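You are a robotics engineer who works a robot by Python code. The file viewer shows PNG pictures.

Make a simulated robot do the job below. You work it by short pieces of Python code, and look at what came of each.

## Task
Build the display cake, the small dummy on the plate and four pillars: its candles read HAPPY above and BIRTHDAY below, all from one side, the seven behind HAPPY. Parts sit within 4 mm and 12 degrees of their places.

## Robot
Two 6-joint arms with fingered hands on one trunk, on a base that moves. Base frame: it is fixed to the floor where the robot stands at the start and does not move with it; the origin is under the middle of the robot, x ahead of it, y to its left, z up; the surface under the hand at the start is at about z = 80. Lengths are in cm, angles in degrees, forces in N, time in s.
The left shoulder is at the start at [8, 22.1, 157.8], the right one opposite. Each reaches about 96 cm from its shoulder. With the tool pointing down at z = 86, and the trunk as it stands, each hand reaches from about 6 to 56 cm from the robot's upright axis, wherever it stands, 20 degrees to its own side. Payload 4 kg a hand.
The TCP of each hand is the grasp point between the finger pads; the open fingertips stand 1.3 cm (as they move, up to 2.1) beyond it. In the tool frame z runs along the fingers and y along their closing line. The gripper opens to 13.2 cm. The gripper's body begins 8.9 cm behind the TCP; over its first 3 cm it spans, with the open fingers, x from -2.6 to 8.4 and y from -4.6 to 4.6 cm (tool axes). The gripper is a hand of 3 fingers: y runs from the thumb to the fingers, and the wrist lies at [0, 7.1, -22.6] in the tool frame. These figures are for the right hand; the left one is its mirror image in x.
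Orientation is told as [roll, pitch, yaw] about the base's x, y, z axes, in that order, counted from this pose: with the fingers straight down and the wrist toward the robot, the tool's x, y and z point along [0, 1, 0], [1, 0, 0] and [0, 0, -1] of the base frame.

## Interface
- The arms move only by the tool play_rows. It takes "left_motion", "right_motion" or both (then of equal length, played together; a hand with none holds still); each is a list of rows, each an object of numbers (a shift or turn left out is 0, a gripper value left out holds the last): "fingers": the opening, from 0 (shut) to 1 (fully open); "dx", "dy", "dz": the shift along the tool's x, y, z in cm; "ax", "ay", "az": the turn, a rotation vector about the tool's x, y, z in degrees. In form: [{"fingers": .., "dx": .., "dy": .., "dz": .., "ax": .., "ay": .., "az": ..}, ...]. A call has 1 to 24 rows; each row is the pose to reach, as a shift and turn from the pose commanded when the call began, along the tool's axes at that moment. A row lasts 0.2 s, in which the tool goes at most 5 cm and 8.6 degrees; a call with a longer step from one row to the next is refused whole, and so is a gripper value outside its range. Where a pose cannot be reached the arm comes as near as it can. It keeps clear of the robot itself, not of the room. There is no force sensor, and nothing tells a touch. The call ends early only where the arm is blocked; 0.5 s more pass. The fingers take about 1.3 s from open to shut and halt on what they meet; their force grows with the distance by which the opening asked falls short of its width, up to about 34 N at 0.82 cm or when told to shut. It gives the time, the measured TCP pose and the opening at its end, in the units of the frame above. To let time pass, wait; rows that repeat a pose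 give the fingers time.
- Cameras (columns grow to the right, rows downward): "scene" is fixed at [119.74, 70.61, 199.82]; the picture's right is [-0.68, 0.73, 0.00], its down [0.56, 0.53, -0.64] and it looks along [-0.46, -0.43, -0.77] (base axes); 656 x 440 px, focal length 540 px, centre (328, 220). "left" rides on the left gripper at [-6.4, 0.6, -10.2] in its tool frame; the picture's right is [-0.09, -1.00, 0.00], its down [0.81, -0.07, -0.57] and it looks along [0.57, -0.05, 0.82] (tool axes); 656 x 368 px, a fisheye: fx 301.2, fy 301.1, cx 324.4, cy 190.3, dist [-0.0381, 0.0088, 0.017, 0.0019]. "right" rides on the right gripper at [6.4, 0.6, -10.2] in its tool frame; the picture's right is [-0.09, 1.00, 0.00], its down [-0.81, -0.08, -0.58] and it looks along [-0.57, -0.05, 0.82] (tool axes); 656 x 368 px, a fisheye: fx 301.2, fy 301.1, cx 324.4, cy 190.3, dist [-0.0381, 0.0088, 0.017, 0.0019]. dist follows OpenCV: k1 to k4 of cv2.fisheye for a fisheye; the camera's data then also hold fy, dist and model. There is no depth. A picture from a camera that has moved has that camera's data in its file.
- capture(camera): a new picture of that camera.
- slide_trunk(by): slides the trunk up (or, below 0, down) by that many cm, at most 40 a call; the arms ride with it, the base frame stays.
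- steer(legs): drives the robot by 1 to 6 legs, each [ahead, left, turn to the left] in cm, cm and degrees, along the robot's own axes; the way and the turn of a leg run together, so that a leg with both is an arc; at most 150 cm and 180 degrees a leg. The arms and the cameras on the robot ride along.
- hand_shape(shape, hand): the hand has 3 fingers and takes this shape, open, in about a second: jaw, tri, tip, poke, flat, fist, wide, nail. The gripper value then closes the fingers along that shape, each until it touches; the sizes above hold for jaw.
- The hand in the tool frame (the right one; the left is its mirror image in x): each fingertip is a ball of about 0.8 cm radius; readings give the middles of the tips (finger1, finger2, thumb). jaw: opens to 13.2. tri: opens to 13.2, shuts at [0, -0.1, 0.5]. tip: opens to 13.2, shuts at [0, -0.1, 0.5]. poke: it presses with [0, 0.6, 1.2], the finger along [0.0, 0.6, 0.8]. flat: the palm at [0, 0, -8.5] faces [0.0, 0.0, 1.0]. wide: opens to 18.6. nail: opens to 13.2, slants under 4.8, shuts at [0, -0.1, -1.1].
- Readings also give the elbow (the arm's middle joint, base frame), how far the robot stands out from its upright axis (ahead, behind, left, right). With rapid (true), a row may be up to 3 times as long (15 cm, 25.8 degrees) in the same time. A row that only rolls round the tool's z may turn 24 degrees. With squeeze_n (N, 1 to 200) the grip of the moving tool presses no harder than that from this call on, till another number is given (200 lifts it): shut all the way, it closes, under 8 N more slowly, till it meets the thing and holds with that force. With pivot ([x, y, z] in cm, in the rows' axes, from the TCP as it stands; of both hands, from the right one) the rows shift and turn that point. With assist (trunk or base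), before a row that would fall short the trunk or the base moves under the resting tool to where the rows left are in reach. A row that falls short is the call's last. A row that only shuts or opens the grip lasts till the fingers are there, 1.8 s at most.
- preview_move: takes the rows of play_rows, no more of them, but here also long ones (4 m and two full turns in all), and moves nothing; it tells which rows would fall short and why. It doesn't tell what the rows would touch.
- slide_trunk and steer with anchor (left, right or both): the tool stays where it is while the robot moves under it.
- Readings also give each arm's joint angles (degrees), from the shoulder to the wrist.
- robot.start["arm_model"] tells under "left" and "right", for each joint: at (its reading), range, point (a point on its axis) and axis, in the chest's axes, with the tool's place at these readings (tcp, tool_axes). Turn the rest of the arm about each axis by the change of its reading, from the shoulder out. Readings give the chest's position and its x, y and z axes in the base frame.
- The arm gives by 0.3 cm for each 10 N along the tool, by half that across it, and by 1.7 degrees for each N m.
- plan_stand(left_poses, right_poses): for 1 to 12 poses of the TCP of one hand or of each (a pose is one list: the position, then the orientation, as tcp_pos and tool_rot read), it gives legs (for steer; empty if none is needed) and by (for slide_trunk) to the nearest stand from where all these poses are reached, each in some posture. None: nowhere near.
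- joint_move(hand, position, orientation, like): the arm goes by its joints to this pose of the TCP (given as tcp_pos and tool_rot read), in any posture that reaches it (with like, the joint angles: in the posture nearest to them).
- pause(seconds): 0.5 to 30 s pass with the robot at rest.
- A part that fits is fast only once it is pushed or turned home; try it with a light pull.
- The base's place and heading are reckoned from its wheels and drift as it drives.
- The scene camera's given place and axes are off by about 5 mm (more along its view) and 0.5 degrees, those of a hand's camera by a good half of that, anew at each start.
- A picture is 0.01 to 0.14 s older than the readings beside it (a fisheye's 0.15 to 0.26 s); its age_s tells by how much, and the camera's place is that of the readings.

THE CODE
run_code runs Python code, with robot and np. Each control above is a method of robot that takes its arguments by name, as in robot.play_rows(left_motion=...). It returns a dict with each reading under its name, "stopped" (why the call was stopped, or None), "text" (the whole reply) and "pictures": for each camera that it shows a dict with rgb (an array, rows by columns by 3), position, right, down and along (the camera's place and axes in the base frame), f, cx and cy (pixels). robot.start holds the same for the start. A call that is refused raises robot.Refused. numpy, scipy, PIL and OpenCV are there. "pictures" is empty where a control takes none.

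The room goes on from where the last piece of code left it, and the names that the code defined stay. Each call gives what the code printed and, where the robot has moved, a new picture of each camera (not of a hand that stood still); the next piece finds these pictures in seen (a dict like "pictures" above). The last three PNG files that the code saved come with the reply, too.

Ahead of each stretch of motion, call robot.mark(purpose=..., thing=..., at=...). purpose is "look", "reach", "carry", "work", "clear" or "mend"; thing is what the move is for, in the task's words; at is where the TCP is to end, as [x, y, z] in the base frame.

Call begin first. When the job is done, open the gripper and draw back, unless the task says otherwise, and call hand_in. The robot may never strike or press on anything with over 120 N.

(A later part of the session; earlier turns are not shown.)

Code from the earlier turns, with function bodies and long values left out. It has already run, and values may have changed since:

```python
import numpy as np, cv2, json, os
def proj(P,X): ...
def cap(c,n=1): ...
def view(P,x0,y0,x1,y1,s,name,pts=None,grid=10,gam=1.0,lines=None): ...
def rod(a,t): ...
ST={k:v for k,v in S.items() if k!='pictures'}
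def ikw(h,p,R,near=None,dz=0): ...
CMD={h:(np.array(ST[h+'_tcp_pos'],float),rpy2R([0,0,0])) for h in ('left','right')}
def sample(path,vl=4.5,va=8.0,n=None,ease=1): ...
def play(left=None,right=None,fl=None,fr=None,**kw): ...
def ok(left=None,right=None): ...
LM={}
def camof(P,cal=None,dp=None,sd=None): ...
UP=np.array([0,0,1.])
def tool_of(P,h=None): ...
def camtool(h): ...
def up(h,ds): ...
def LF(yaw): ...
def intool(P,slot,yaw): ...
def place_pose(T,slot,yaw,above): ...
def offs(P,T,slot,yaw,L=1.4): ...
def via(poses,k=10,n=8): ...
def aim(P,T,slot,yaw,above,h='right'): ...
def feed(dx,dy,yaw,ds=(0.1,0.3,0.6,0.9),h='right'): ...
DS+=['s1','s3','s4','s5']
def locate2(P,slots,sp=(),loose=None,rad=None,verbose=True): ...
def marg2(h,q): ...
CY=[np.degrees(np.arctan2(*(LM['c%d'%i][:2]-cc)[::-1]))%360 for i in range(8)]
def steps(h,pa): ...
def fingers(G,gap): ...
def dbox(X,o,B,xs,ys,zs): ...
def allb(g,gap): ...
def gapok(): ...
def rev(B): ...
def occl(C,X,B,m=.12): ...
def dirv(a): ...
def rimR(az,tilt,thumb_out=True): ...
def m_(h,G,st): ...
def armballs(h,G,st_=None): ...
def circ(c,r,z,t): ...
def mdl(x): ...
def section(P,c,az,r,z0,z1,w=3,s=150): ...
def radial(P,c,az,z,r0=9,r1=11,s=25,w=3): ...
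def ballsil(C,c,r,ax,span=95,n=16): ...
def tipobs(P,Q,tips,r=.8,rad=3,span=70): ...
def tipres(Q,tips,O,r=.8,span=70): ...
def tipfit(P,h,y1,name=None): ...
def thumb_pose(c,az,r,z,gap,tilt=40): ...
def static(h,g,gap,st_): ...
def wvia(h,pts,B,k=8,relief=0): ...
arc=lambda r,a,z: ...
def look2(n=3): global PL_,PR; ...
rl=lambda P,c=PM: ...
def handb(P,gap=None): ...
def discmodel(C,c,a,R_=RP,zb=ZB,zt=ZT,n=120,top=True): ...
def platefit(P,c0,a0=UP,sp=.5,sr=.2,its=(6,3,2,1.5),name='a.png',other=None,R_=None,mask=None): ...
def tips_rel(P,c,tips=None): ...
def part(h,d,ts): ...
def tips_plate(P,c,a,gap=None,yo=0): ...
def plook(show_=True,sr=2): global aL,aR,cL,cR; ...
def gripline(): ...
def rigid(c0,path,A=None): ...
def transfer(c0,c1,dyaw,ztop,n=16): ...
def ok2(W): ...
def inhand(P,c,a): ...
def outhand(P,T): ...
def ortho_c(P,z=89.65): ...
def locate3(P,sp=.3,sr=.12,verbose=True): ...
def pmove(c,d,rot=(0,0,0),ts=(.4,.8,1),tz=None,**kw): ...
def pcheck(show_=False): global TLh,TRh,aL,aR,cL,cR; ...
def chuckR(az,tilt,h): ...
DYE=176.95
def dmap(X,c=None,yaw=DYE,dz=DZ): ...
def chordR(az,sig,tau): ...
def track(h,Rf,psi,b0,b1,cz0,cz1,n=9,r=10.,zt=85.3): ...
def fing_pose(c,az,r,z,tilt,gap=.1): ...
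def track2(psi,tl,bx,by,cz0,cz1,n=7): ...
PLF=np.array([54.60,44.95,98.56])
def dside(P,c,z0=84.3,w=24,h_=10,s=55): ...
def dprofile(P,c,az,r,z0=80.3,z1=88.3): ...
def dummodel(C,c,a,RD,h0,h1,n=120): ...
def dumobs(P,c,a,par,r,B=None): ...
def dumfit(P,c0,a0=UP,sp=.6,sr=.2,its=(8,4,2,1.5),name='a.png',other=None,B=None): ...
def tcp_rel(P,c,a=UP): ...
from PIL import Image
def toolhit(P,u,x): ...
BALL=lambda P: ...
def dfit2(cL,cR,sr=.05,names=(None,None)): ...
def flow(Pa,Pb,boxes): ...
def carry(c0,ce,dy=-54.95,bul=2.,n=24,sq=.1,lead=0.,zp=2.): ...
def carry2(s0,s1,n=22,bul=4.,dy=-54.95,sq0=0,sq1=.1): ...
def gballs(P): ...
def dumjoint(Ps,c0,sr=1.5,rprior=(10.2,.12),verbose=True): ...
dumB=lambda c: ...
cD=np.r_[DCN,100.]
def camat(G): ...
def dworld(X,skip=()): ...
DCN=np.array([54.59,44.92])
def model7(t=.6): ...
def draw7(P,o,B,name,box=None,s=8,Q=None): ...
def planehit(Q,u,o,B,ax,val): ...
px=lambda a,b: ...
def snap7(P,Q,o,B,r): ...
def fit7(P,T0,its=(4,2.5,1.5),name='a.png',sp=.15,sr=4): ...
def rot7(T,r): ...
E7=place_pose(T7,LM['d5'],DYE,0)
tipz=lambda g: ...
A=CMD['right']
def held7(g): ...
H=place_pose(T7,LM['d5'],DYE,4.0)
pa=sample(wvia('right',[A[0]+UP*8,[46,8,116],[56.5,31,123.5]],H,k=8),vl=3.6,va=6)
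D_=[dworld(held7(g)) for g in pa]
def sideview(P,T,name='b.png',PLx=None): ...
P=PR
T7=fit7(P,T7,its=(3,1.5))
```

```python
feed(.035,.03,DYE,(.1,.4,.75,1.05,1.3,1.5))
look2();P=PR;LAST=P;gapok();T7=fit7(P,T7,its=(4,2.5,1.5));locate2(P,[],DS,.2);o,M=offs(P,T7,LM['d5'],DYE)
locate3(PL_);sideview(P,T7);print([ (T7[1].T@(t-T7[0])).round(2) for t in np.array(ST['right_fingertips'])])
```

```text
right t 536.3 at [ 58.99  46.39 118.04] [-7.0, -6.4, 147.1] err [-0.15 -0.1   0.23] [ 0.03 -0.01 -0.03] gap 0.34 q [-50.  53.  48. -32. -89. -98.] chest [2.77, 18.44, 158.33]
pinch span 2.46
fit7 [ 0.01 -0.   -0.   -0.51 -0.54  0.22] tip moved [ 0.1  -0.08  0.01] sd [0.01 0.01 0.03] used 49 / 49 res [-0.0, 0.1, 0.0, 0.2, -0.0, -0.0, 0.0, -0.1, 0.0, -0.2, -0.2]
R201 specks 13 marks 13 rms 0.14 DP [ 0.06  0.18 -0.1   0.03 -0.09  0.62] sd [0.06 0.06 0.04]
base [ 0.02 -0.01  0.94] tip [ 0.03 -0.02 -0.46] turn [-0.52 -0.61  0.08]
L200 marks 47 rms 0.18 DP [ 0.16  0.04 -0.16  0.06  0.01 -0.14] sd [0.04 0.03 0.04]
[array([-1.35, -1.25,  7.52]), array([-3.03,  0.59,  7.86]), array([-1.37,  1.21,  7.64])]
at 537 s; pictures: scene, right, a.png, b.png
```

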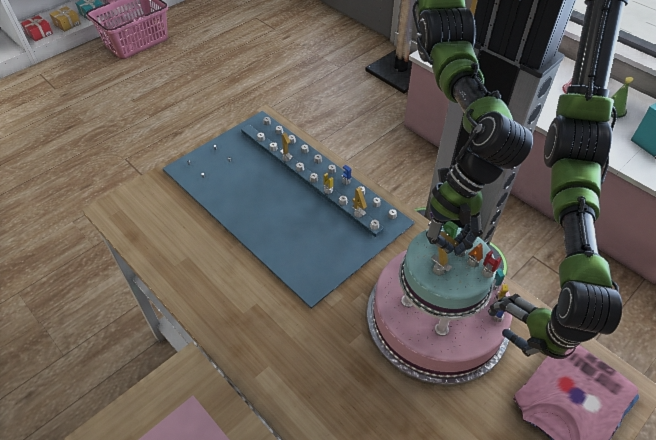

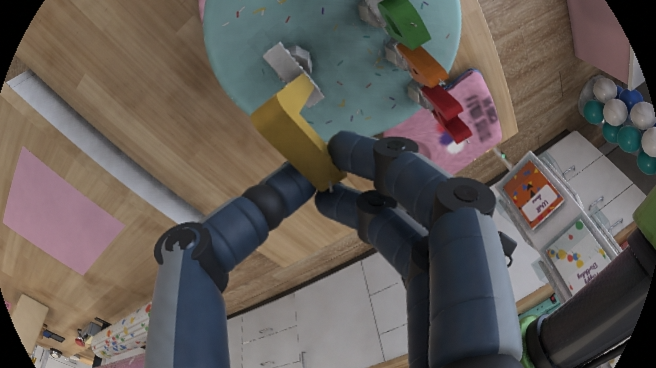

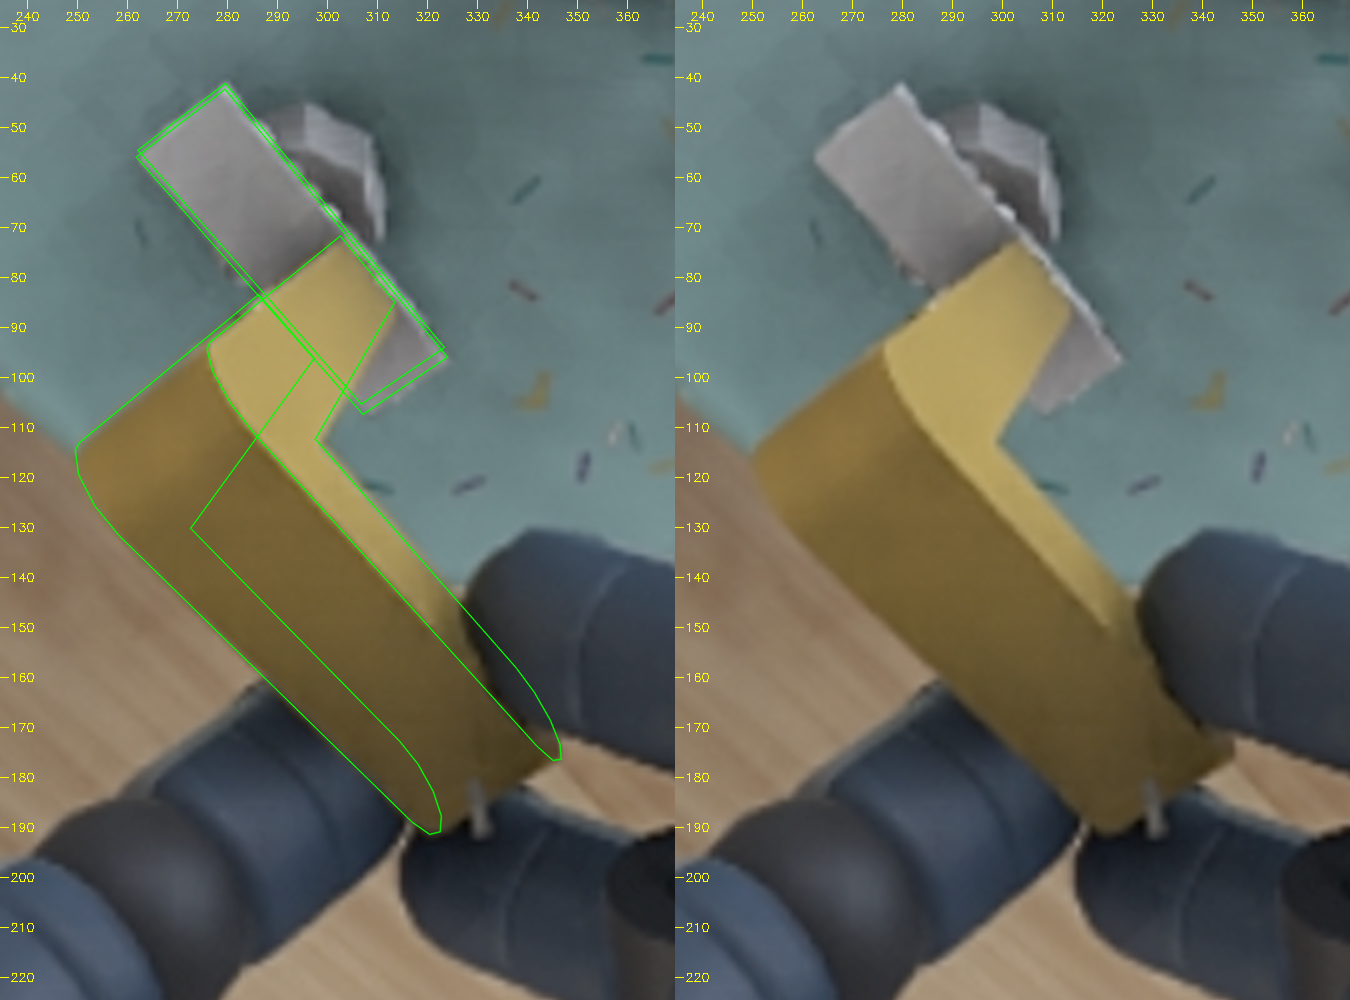

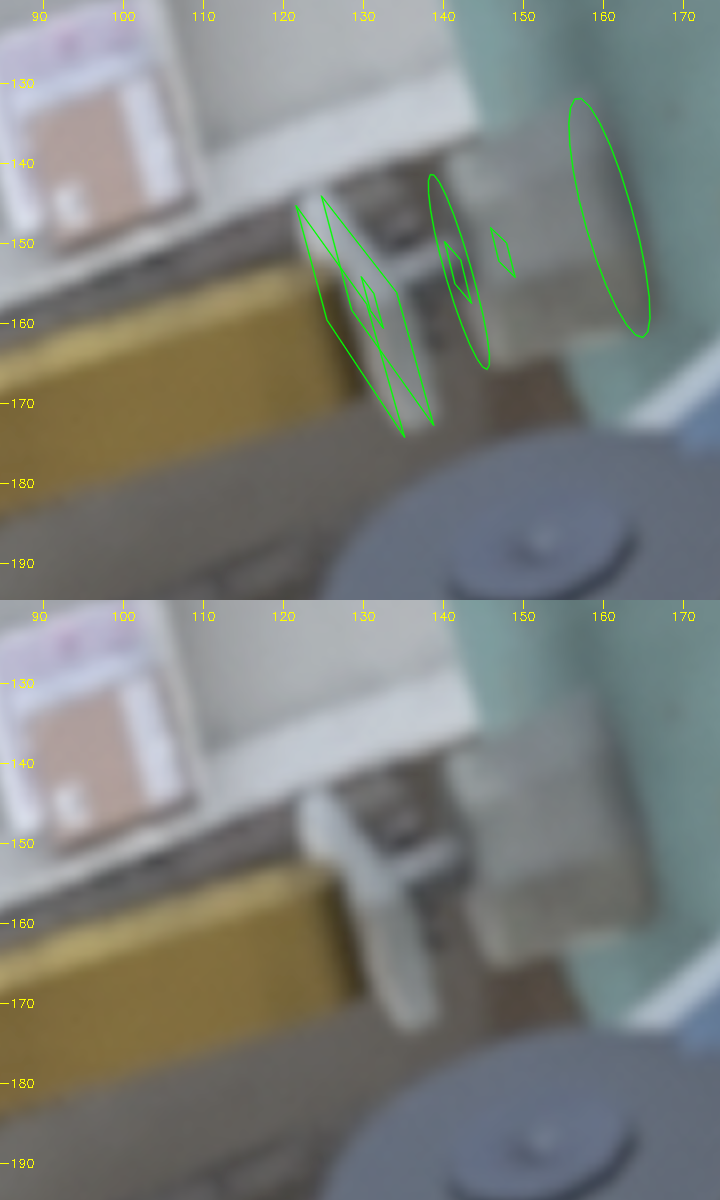

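```python
feed(.05,-.05,DYE,(.3,.62,.9,1.04))
look2();P=PR;LAST=P;gapok();T7=fit7(P,T7,its=(4,2.5,1.5));locate2(P,[],DS,.2);o,M=offs(P,T7,LM['d5'],DYE)
locate3(PL_);sideview(P,T7);print([ (T7[1].T@(t-T7[0])).round(2) for t in np.array(ST['right_fingertips'])])
```

```text
right t 538.2 at [ 58.83  46.27 116.95] [-7.0, -6.4, 147.1] err [-0.25 -0.17  0.18] [ 0.03 -0.01 -0.03] gap 0.4 q [-50.  52.  47. -32. -88. -97.] chest [2.72, 18.42, 158.34]
pinch span 2.46
fit7 [-0.02  0.02 -0.01  0.66  0.46  0.01] tip moved [-0.1   0.12 -0.02] sd [0.01 0.01 0.03] used 49 / 49 res [-0.0, 0.0, 0.0, 0.1, -0.1, 0.0, -0.0, 0.0, -0.1, 0.2, -0.2]
R203 specks 13 marks 13 rms 0.19 DP [ 0.03  0.19 -0.08 -0.   -0.1   0.58] sd [0.06 0.06 0.04]
base [ 0.03 -0.02 -0.05] tip [ 0.03 -0.01 -1.45] turn [ 0.17 -0.18  0.1 ]
L202 marks 47 rms 0.16 DP [ 0.16  0.02 -0.17  0.1   0.01 -0.13] sd [0.04 0.03 0.05]
[array([-1.32, -1.27,  7.55]), array([-2.95,  0.67,  7.97]), array([-1.35,  1.19,  7.64])]
at 539 s; pictures: scene, right, a.png, b.png
```

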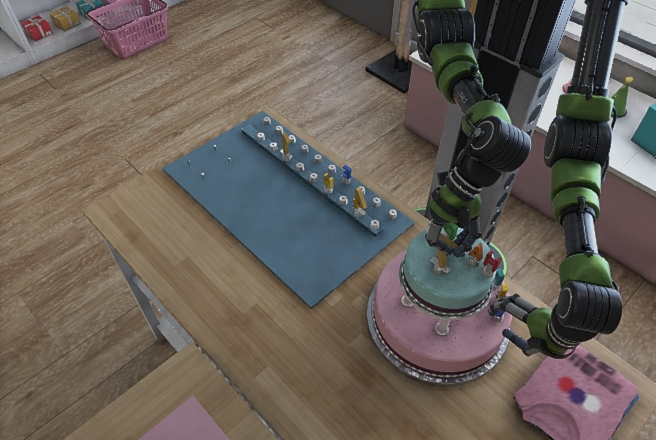

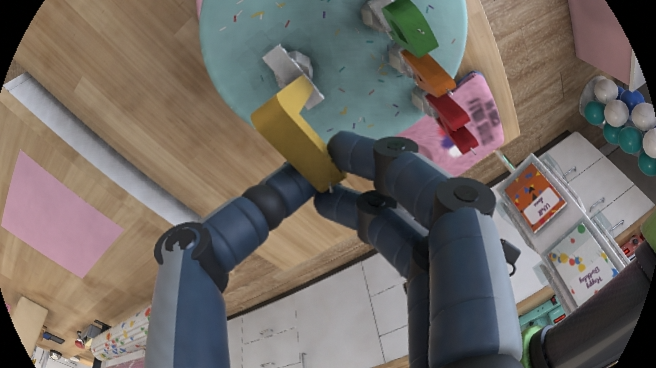

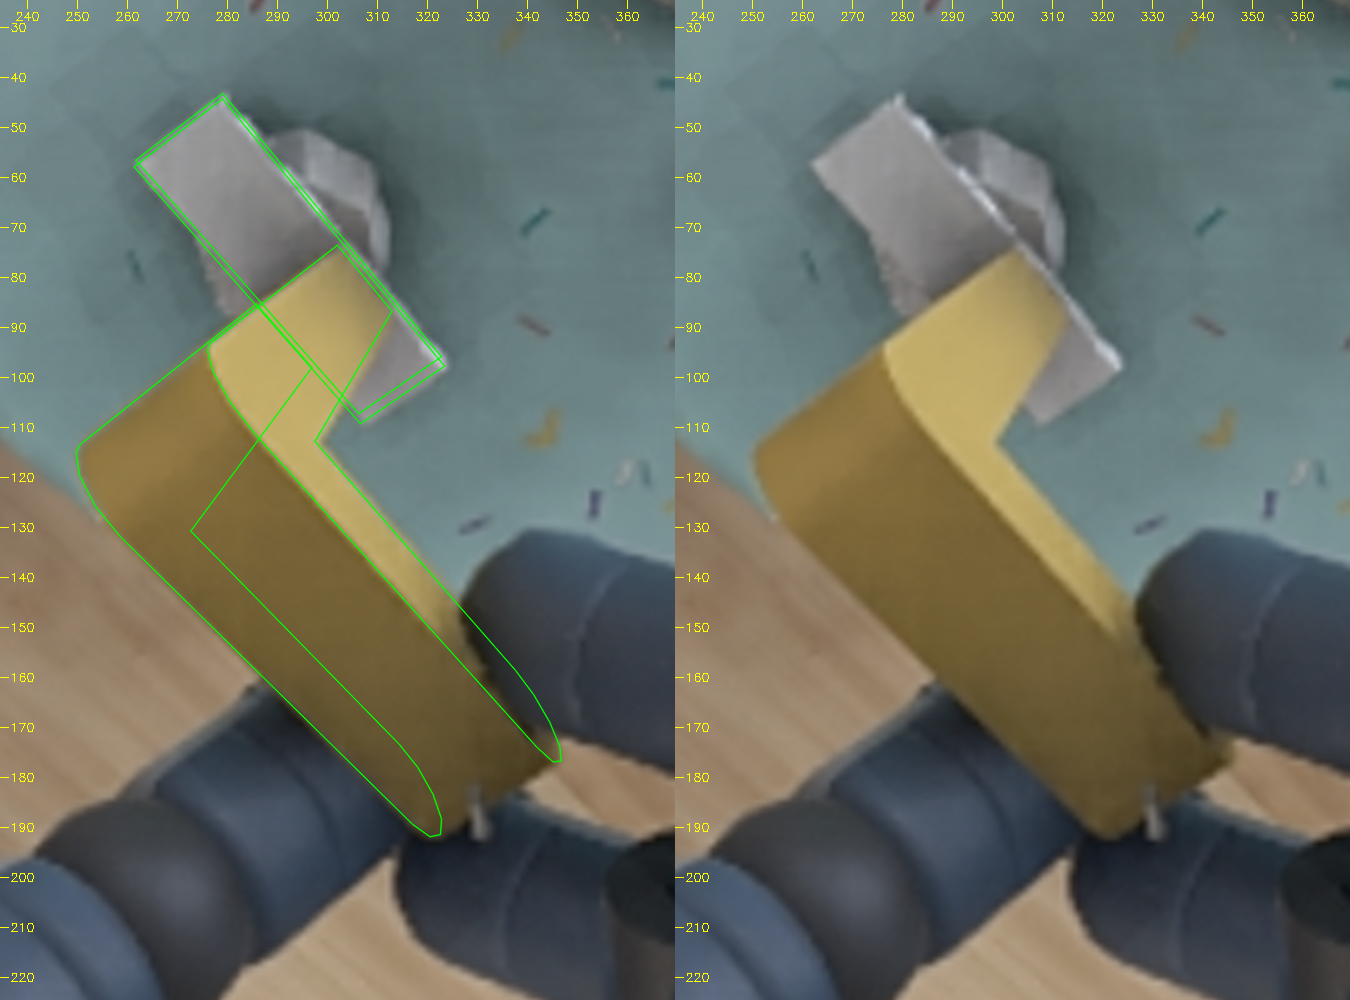

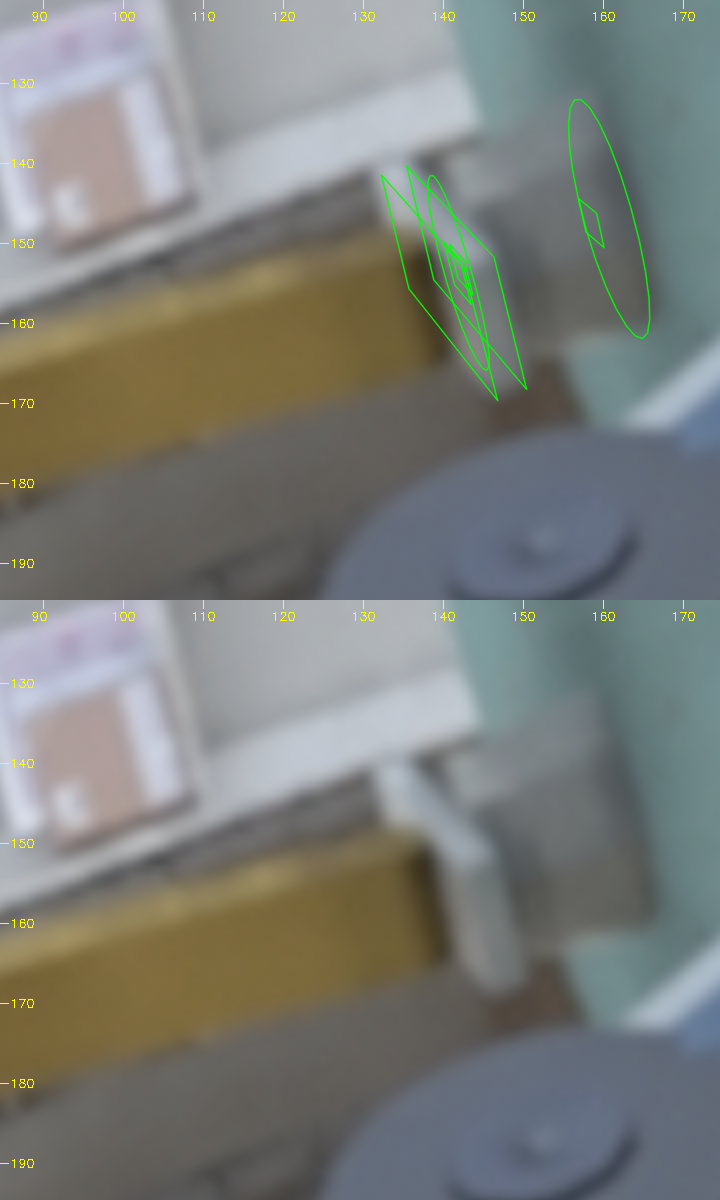

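```python
feed(0,0,DYE,(.08,.14))
robot.mark(purpose='clear',thing='seven candle',at=[float(x) for x in CMD['right'][0]+UP*4.5])
play(right=up('right',[0,0,0,.4,1.5,3,4.5]),fr=[.1,.16,.21,.25,.28,.3,.3])
look2();P=PR;LAST=P;locate2(P,[],DS,.2)
Ts=fit7(P,intool(P,LM['d5'],DYE),its=(3,2,1.5),name=None);o,M=offs(P,Ts,LM['d5'],DYE)
draw7(P,*Ts,'a.png',s=6,Q=camtool('right'))
locate3(PL_);sideview(P,Ts)
```

```text
right t 539.4 at [ 58.86  46.31 116.91] [-7.0, -6.4, 147.1] err [-0.22 -0.13  0.28] [ 0.03 -0.01 -0.03] gap 0.41 q [-50.  52.  47. -32. -88. -97.] chest [2.83, 18.19, 158.27]
right t 542.4 at [ 58.97  46.17 121.12] [-7.0, -6.4, 147.1] err [-0.11 -0.27 -0.01] [ 0.03 -0.01 -0.03] gap 4.0 q [ -50.   53.   52.  -32.  -94. -100.] chest [2.87, 18.35, 158.25]
R205 specks 12 marks 12 rms 0.22 DP [-0.03  0.23 -0.15  0.   -0.07  0.54] sd [0.07 0.07 0.05]
fit7 [ 0.04 -0.02 -0.11  0.08 -0.02 -0.83] tip moved [ 0.05 -0.02 -0.11] sd [0.02 0.01 0.06] used 49 / 49 res [-0.1, 0.0, 0.2, 0.1, -0.2, 0.1, 0.2, 0.0, -0.1, -0.3, -0.0]
base [ 0.05 -0.02 -0.11] tip [ 0.05 -0.02 -1.51] turn [ 0.08 -0.02 -0.83]
L204 marks 48 rms 0.16 DP [ 0.17  0.03 -0.18  0.05  0.01 -0.14] sd [0.04 0.03 0.05]
at 543 s; pictures: scene, right, a.png, b.png
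```

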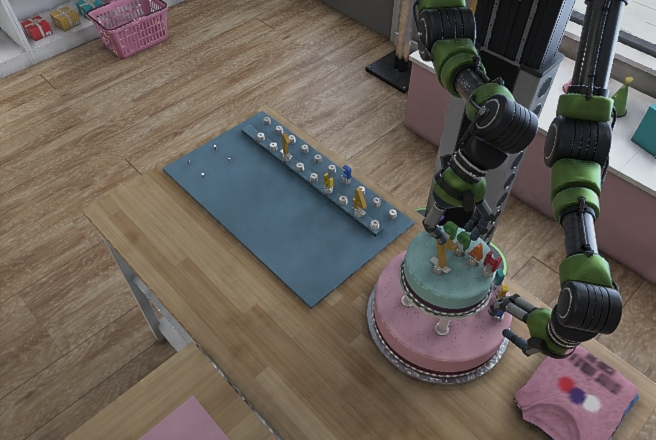

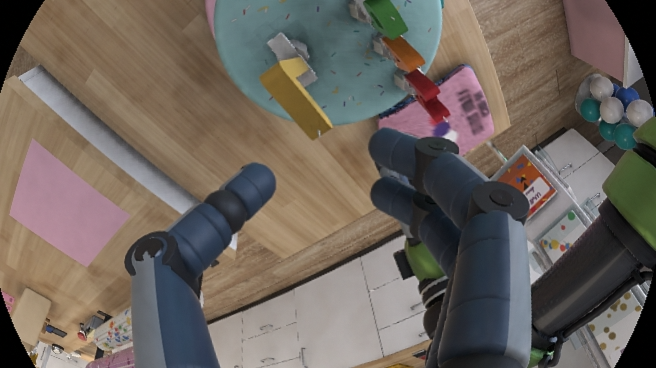

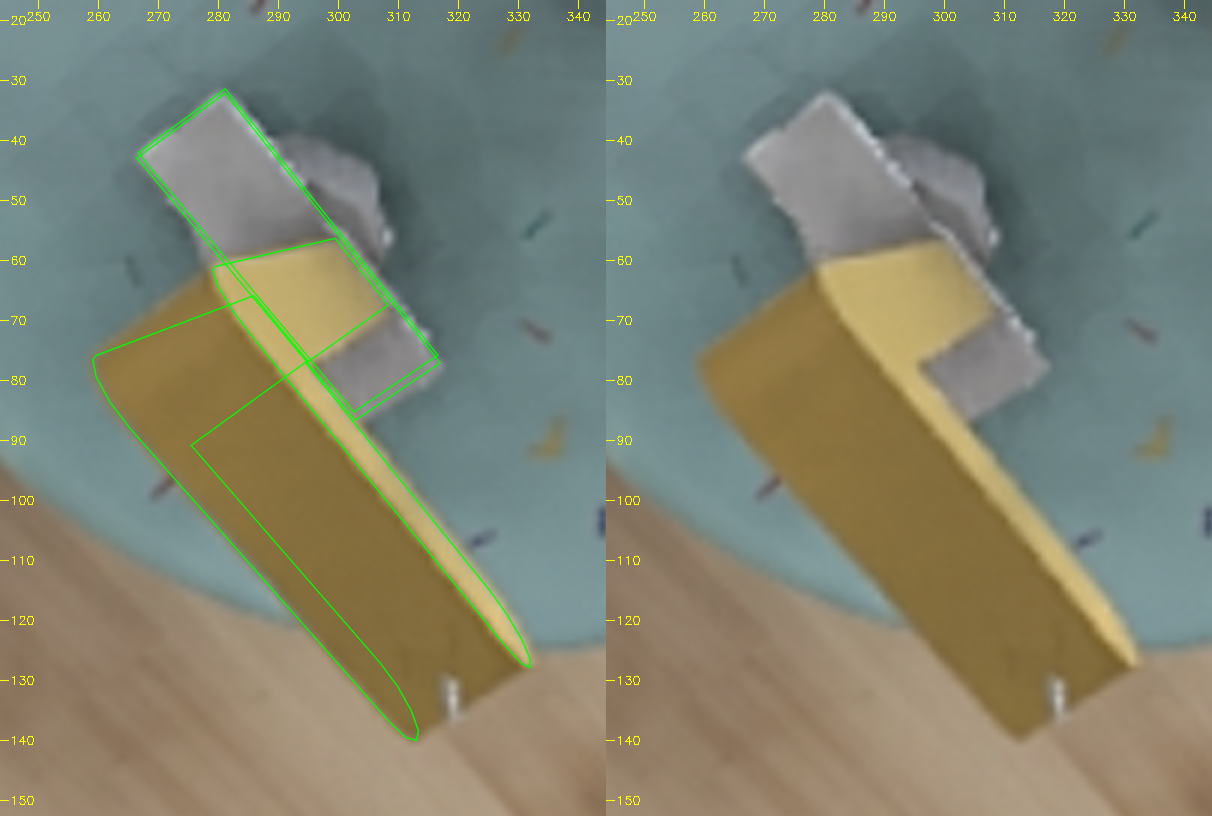

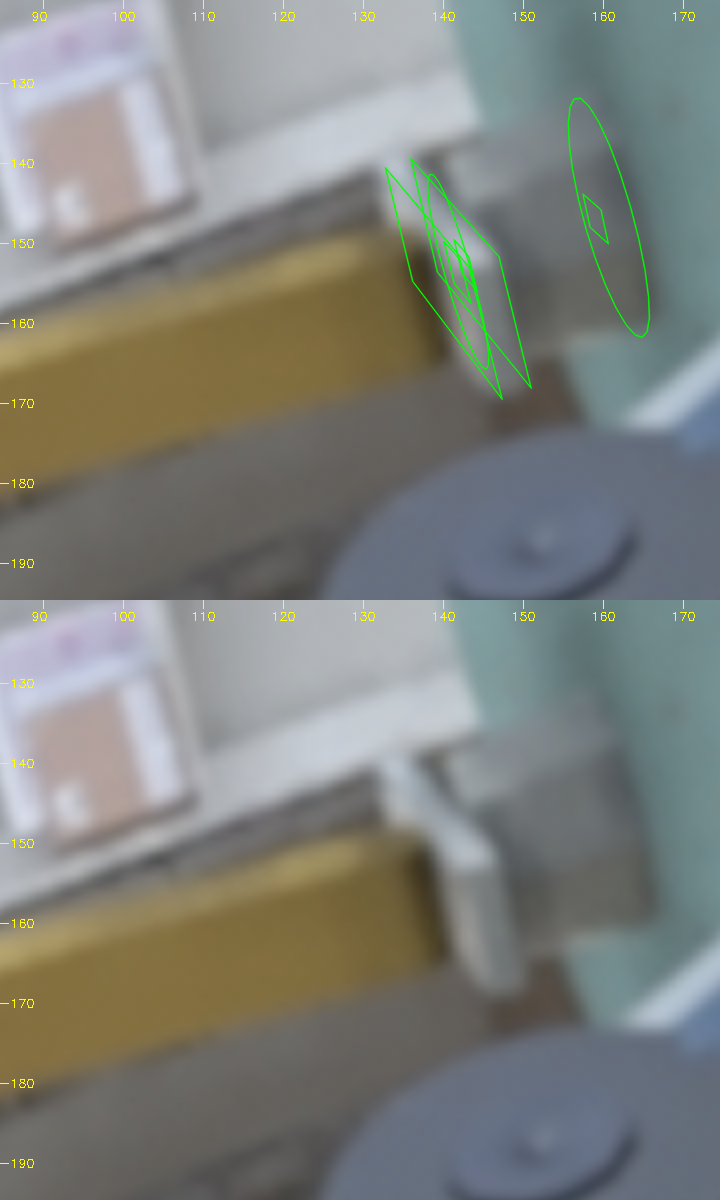

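```python
def camat(G,h):
    Q0=camtool(h);Q=dict(Q0);Q['position']=G[0]+G[1]@Q0['position']
    for k in ('right','down','along'): Q[k]=G[1]@Q0[k]
    return Q
XL=np.array([LM['c%d'%i]+UP*2.5 for i in range(8)]+[LM['d%d'%i]+UP*2.5 for i in range(5)]+[LM['d5']+UP*7])
def seen_(G,h,gap=13):
    Q=camat(G,h);u=proj(Q,XL);gm=G if h=='right' else (G[0],G[1]*[-1,1,1])
    return (u[:,0]>30)&(u[:,0]<626)&(u[:,1]>15)&(u[:,1]<350)&((XL-Q['position'])@Q['along']>0)&~occl(Q['position'],XL,fingers(gm,gap),.3)
res=[]
for p in ([30,22,112],[32,18,112],[30,26,116],[34,14,114]):
  for dyaw in (0,-15,-30):
    for lean in (10,25,40):
        R=rod(UP,np.radians(dyaw))@CMD['right'][1];az=np.degrees(np.arctan2(45-p[1],50-p[0]));R=rod(dirv(az-90),np.radians(lean))@R;G=(np.array(p,float),R);q=ikw('right',*G)
        if q is not None: res.append((int(seen_(G,'right').sum()),round(float(marg2('right',q))),p,dyaw,lean,q.round(0).tolist()))
for r in sorted(res,key=lambda r:(-r[0],-r[1]))[:10]: print(r)
for az in (105,120,135):
  for r in (27,32):
    for dh in (-15,0):
        G=(cD+dirv(az)*r+UP*7,rimR(az+dh,45));q=ikw('left',*G)
        if q is not None: print(az,r,dh,G[0].round(0),seen_(G,'left').sum(),round(float(marg2('left',q))),q.round(0))
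```

```text
(14, 13, [30, 22, 112], 0, 40, [-72.0, -34.0, 134.0, -52.0, -72.0, -57.0])
(14, 12, [30, 22, 112], -15, 25, [-68.0, -23.0, 135.0, -41.0, -97.0, -65.0])
(14, 12, [30, 22, 112], -15, 40, [-73.0, -32.0, 135.0, -48.0, -82.0, -46.0])
(14, 12, [30, 22, 112], -30, 40, [-73.0, -30.0, 135.0, -43.0, -90.0, -36.0])
(14, 12, [30, 26, 116], -15, 40, [-79.0, -22.0, 135.0, -53.0, -94.0, -51.0])
(14, 12, [30, 26, 116], -30, 40, [-79.0, -20.0, 135.0, -48.0, -102.0, -40.0])
(14, 11, [30, 22, 112], 0, 25, [-67.0, -25.0, 136.0, -41.0, -87.0, -77.0])
(14, 11, [30, 26, 116], 0, 25, [-72.0, -16.0, 136.0, -46.0, -97.0, -81.0])
(14, 11, [30, 26, 116], 0, 40, [-78.0, -25.0, 136.0, -56.0, -84.0, -62.0])
(14, 10, [32, 18, 112], 0, 40, [-51.0, -39.0, 137.0, -36.0, -54.0, -72.0])
105 27 -15 [ 48.  71. 107.] 7 14 [  49.   29.   69.    3. -101. -138.]
105 27 0 [ 48.  71. 107.] 7 12 [  51.   25.   75.    4. -103. -125.]
105 32 -15 [ 46.  76. 107.] 9 17 [  53.   35.   59.    3.  -98. -142.]
105 32 0 [ 46.  76. 107.] 7 15 [  55.   31.   66.    4. -100. -129.]
120 27 -15 [ 41.  68. 107.] 7 7 [  55.   15.   89.    4. -108. -128.]
120 27 0 [ 41.  68. 107.] 8 7 [  57.   12.   94.    5. -108. -115.]
120 32 -15 [ 39.  73. 107.] 9 9 [  60.   19.   84.    4. -106. -134.]
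120 32 0 [ 39.  73. 107.] 8 8 [  63.   15.   89.    4. -107. -121.]
135 27 -15 [ 36.  64. 107.] 7 4 [  60.    2.  107.    5. -111. -118.]
135 27 0 [ 36.  64. 107.] 7 5 [  62.   -2.  111.    5. -110. -105.]
135 32 -15 [ 32.  68. 107.] 8 4 [  67.    4.  104.    4. -111. -125.]
135 32 0 [ 32.  68. 107.] 9 5 [  70.    0.  108.    5. -110. -112.]
at 543 s; pictures: none, as the robot has not moved
```

```python
p=np.array([30,21,113.]);R=rod(dirv(np.degrees(np.arctan2(45-p[1],50-p[0]))-90),np.radians(25))@rod(UP,np.radians(-15))@CMD['right'][1];GR=(p,R)
GL=(cD+dirv(105)*32+UP*7,rimR(90,45))
A=CMD['right'];pr=sample(wvia('right',[A[0]+[-2,-3,2.5],[46,33,123]],GR,k=8),vl=3.8,va=6)
pl_=sample(via([CMD['left'],(cD+dirv(88)*24+UP*6,rimR(84,45)),GL],k=6),n=len(pr))
n=len(pr);fr=list(np.clip(np.linspace(.1,1.25,n),.3,1));fl=list(np.clip(np.linspace(0,1.25,n),.28,1))
print(n,steps('right',pr),steps('left',pl_))
for h,pa,f in (('right',pr,fr),('left',pl_,fl)):
    D_=[]
    for g,ff in zip(pa,f):
        gm=g if h=='right' else (g[0],g[1]*[-1,1,1]);Bq=np.r_[allb(gm,ff*13.2),armballs(h,g)];d=dworld(Bq);d['seven']=dbox(Bq,LM['d5'],LF(DYE),(-2.3,2.3),(-.7,.7),(0,9));d['table']=(Bq[:,2]-Bq[:,3]).min()-80.8;D_.append(d)
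    print(h,{k:(round(float(min(d[k] for d in D_)),1),round(float(D_[-1][k]),1)) for k in D_[0]})
    assert min(min(d.values()) for d in D_)>2
if ok2({'left':pl_,'right':pr}):
    robot.mark(purpose='clear',thing='display cake',at=[float(x) for x in GR[0]])
    play(left=pl_,right=pr,fl=fl,fr=fr)
    look2()
    Image.fromarray(np.rot90(view(PR,0,0,656,368,2,None,grid=0,gam=.85),0)).save('a.png')
    Image.fromarray(np.rot90(view(PL_,0,0,656,368,2,None,grid=0,gam=.85),0)).save('b.png')
    view(cap('scene',4),360,190,530,390,5,'c.png',grid=0)
```

```text
14 (np.float64(3.7192963053661945), np.float64(5.8722566642205125)) (np.float64(1.5849939219706453), np.float64(1.0284736383349307))
right {'cakeL': (22.3, 24.5), 'dumL': (7.2, 24.6), 'num': (18.9, 18.9), 'dummy': (13.0, 24.9), 'plate': (19.6, 26.0), 'cake': (26.8, 27.4), 'peg': (99.0, 99.0), 'seven': (2.8, 33.8), 'table': (29.9, 29.9)}
left {'cakeL': (10.5, 19.0), 'dumL': (5.6, 16.1), 'num': (48.6, 54.7), 'dummy': (4.0, 16.9), 'plate': (6.1, 18.9), 'cake': (12.3, 22.7), 'peg': (99.0, 99.0), 'seven': (10.9, 24.7), 'table': (19.7, 19.9)}
every row is in reach [(16.4, 5), (8.9, 13)]
left t 546.6 at [ 46.38  76.04 107.18] [0.0, -45.1, -90.3] err [0.01 0.18 0.18] [-0.1  0.  -0.3] gap 13.08 q [  53.   35.   59.    3.  -98. -143.] chest [2.56, 18.13, 158.4]
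right t 546.6 at [ 29.73  20.66 113.07] [-32.1, -9.2, 135.8] err [-0.27 -0.34  0.07] [ 0.04 -0.03  0.21] gap 13.2 q [-67. -24. 138. -40. -97. -66.] chest [2.56, 18.13, 158.4]
at 547 s; pictures: scene, right, left, a.png, b.png, c.png
```

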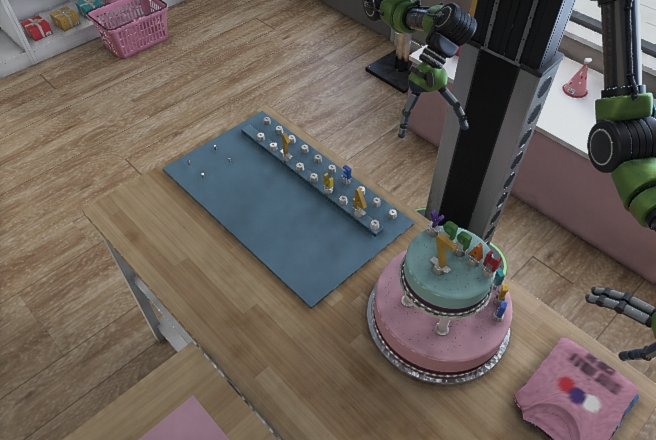

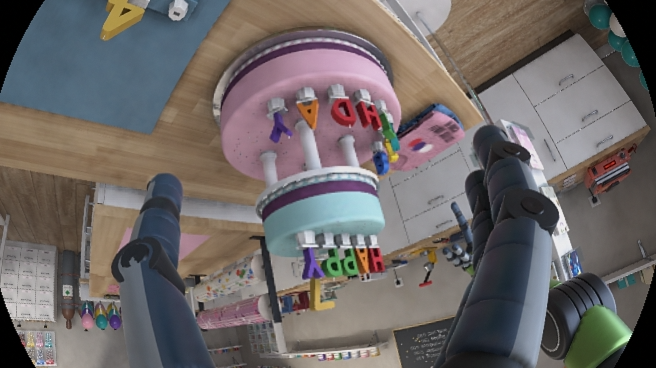

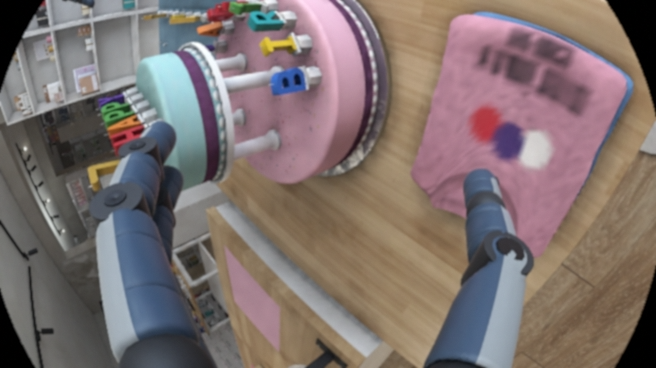

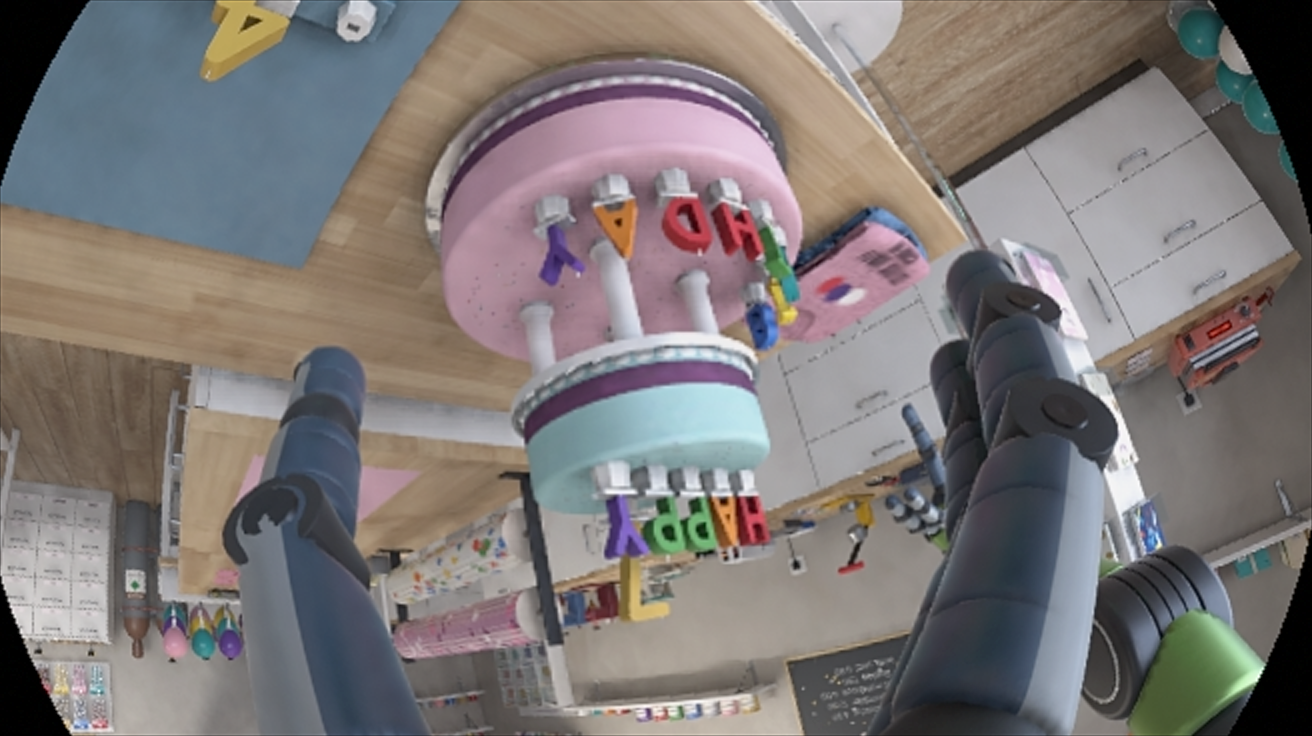

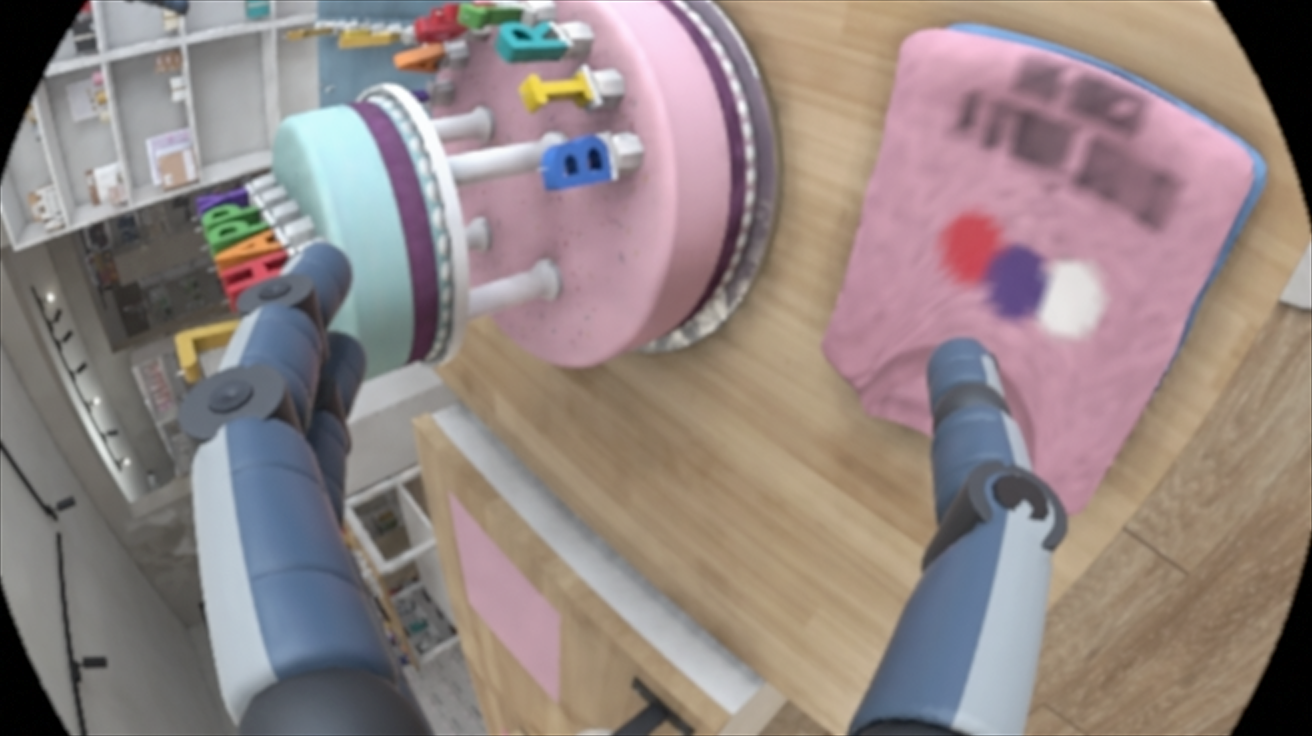

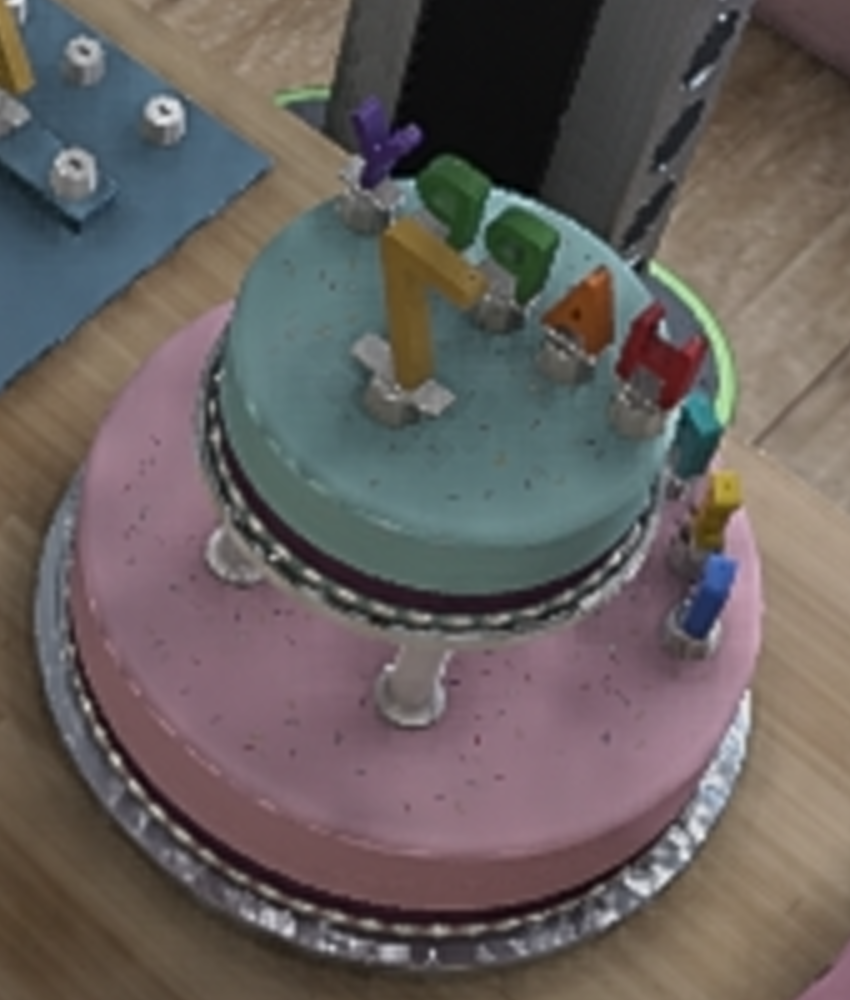

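```python
Image.fromarray(np.ascontiguousarray(np.rot90(view(PR,205,20,425,325,4,None,grid=0,gam=.85),2))).save('a.png')
Image.fromarray(np.ascontiguousarray(np.rot90(view(PL_,70,0,400,210,4,None,grid=0,gam=.85),-1))).save('b.png')
s0=robot.start['pictures']['scene']['rgb'];s1=cap('scene',4)['rgb']
Image.fromarray(np.vstack([s0,s1])).resize((984,1320),Image.LANCZOS).save('c.png')
for Pq in (PL_,PR): locate3(Pq)
try:
    cf,af=dumjoint([PL_,PR],np.r_[DCN,100.],rprior=None)
    for Pq in (PL_,PR): platefit(Pq,PLF,sp=.15,sr=.3,its=(3,2,1.5),other=np.r_[dumB(cf),gballs(Pq)],name=None)
except Exception as e: print(e)
print('BIRTHDAY facing',np.round(CY,1),np.mean(CY))
```

```text
L206 marks 29 rms 0.27 DP [ 0.06  0.08 -0.16  0.01  0.05 -0.06] sd [0.06 0.05 0.08]
R207 marks 10 rms 0.2 DP [ 0.25  0.26 -0.24  0.    0.01  0.02] sd [0.12 0.11 0.12]
joint [ 54.6   44.85 100.01] tilt [-0.06 -0.14] bias [-0.12  0.01] sd [0.03 0.04 0.01 0.12 0.12] cost 6.9
left r 32.08 z 6.82 az 104.8 [ -0.1 -45.1 -90.3]
right r 34.12 z 12.75 az 224.1 [-32.1  -9.2 135.9]
L206 plate [54.47 44.93 98.58] tilt [-0.04  0.04] sd [0.02 0.13 0.07 0.21 0.2 ] [(34, -0.0), (6, 0.05), (6, -0.61)] rms 0.23
R207 plate [54.57 44.93 98.46] tilt [-0.01 -0.06] sd [0.13 0.08 0.08 0.26 0.3 ] [(15, -0.01), (3, -0.05), (4, 0.05)] rms 0.08
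BIRTHDAY facing [108.8 128.2 147.7 167.2 186.6 206.1 225.6 245. ] 176.89609760272853
at 547 s; pictures: a.png, b.png, c.png
```

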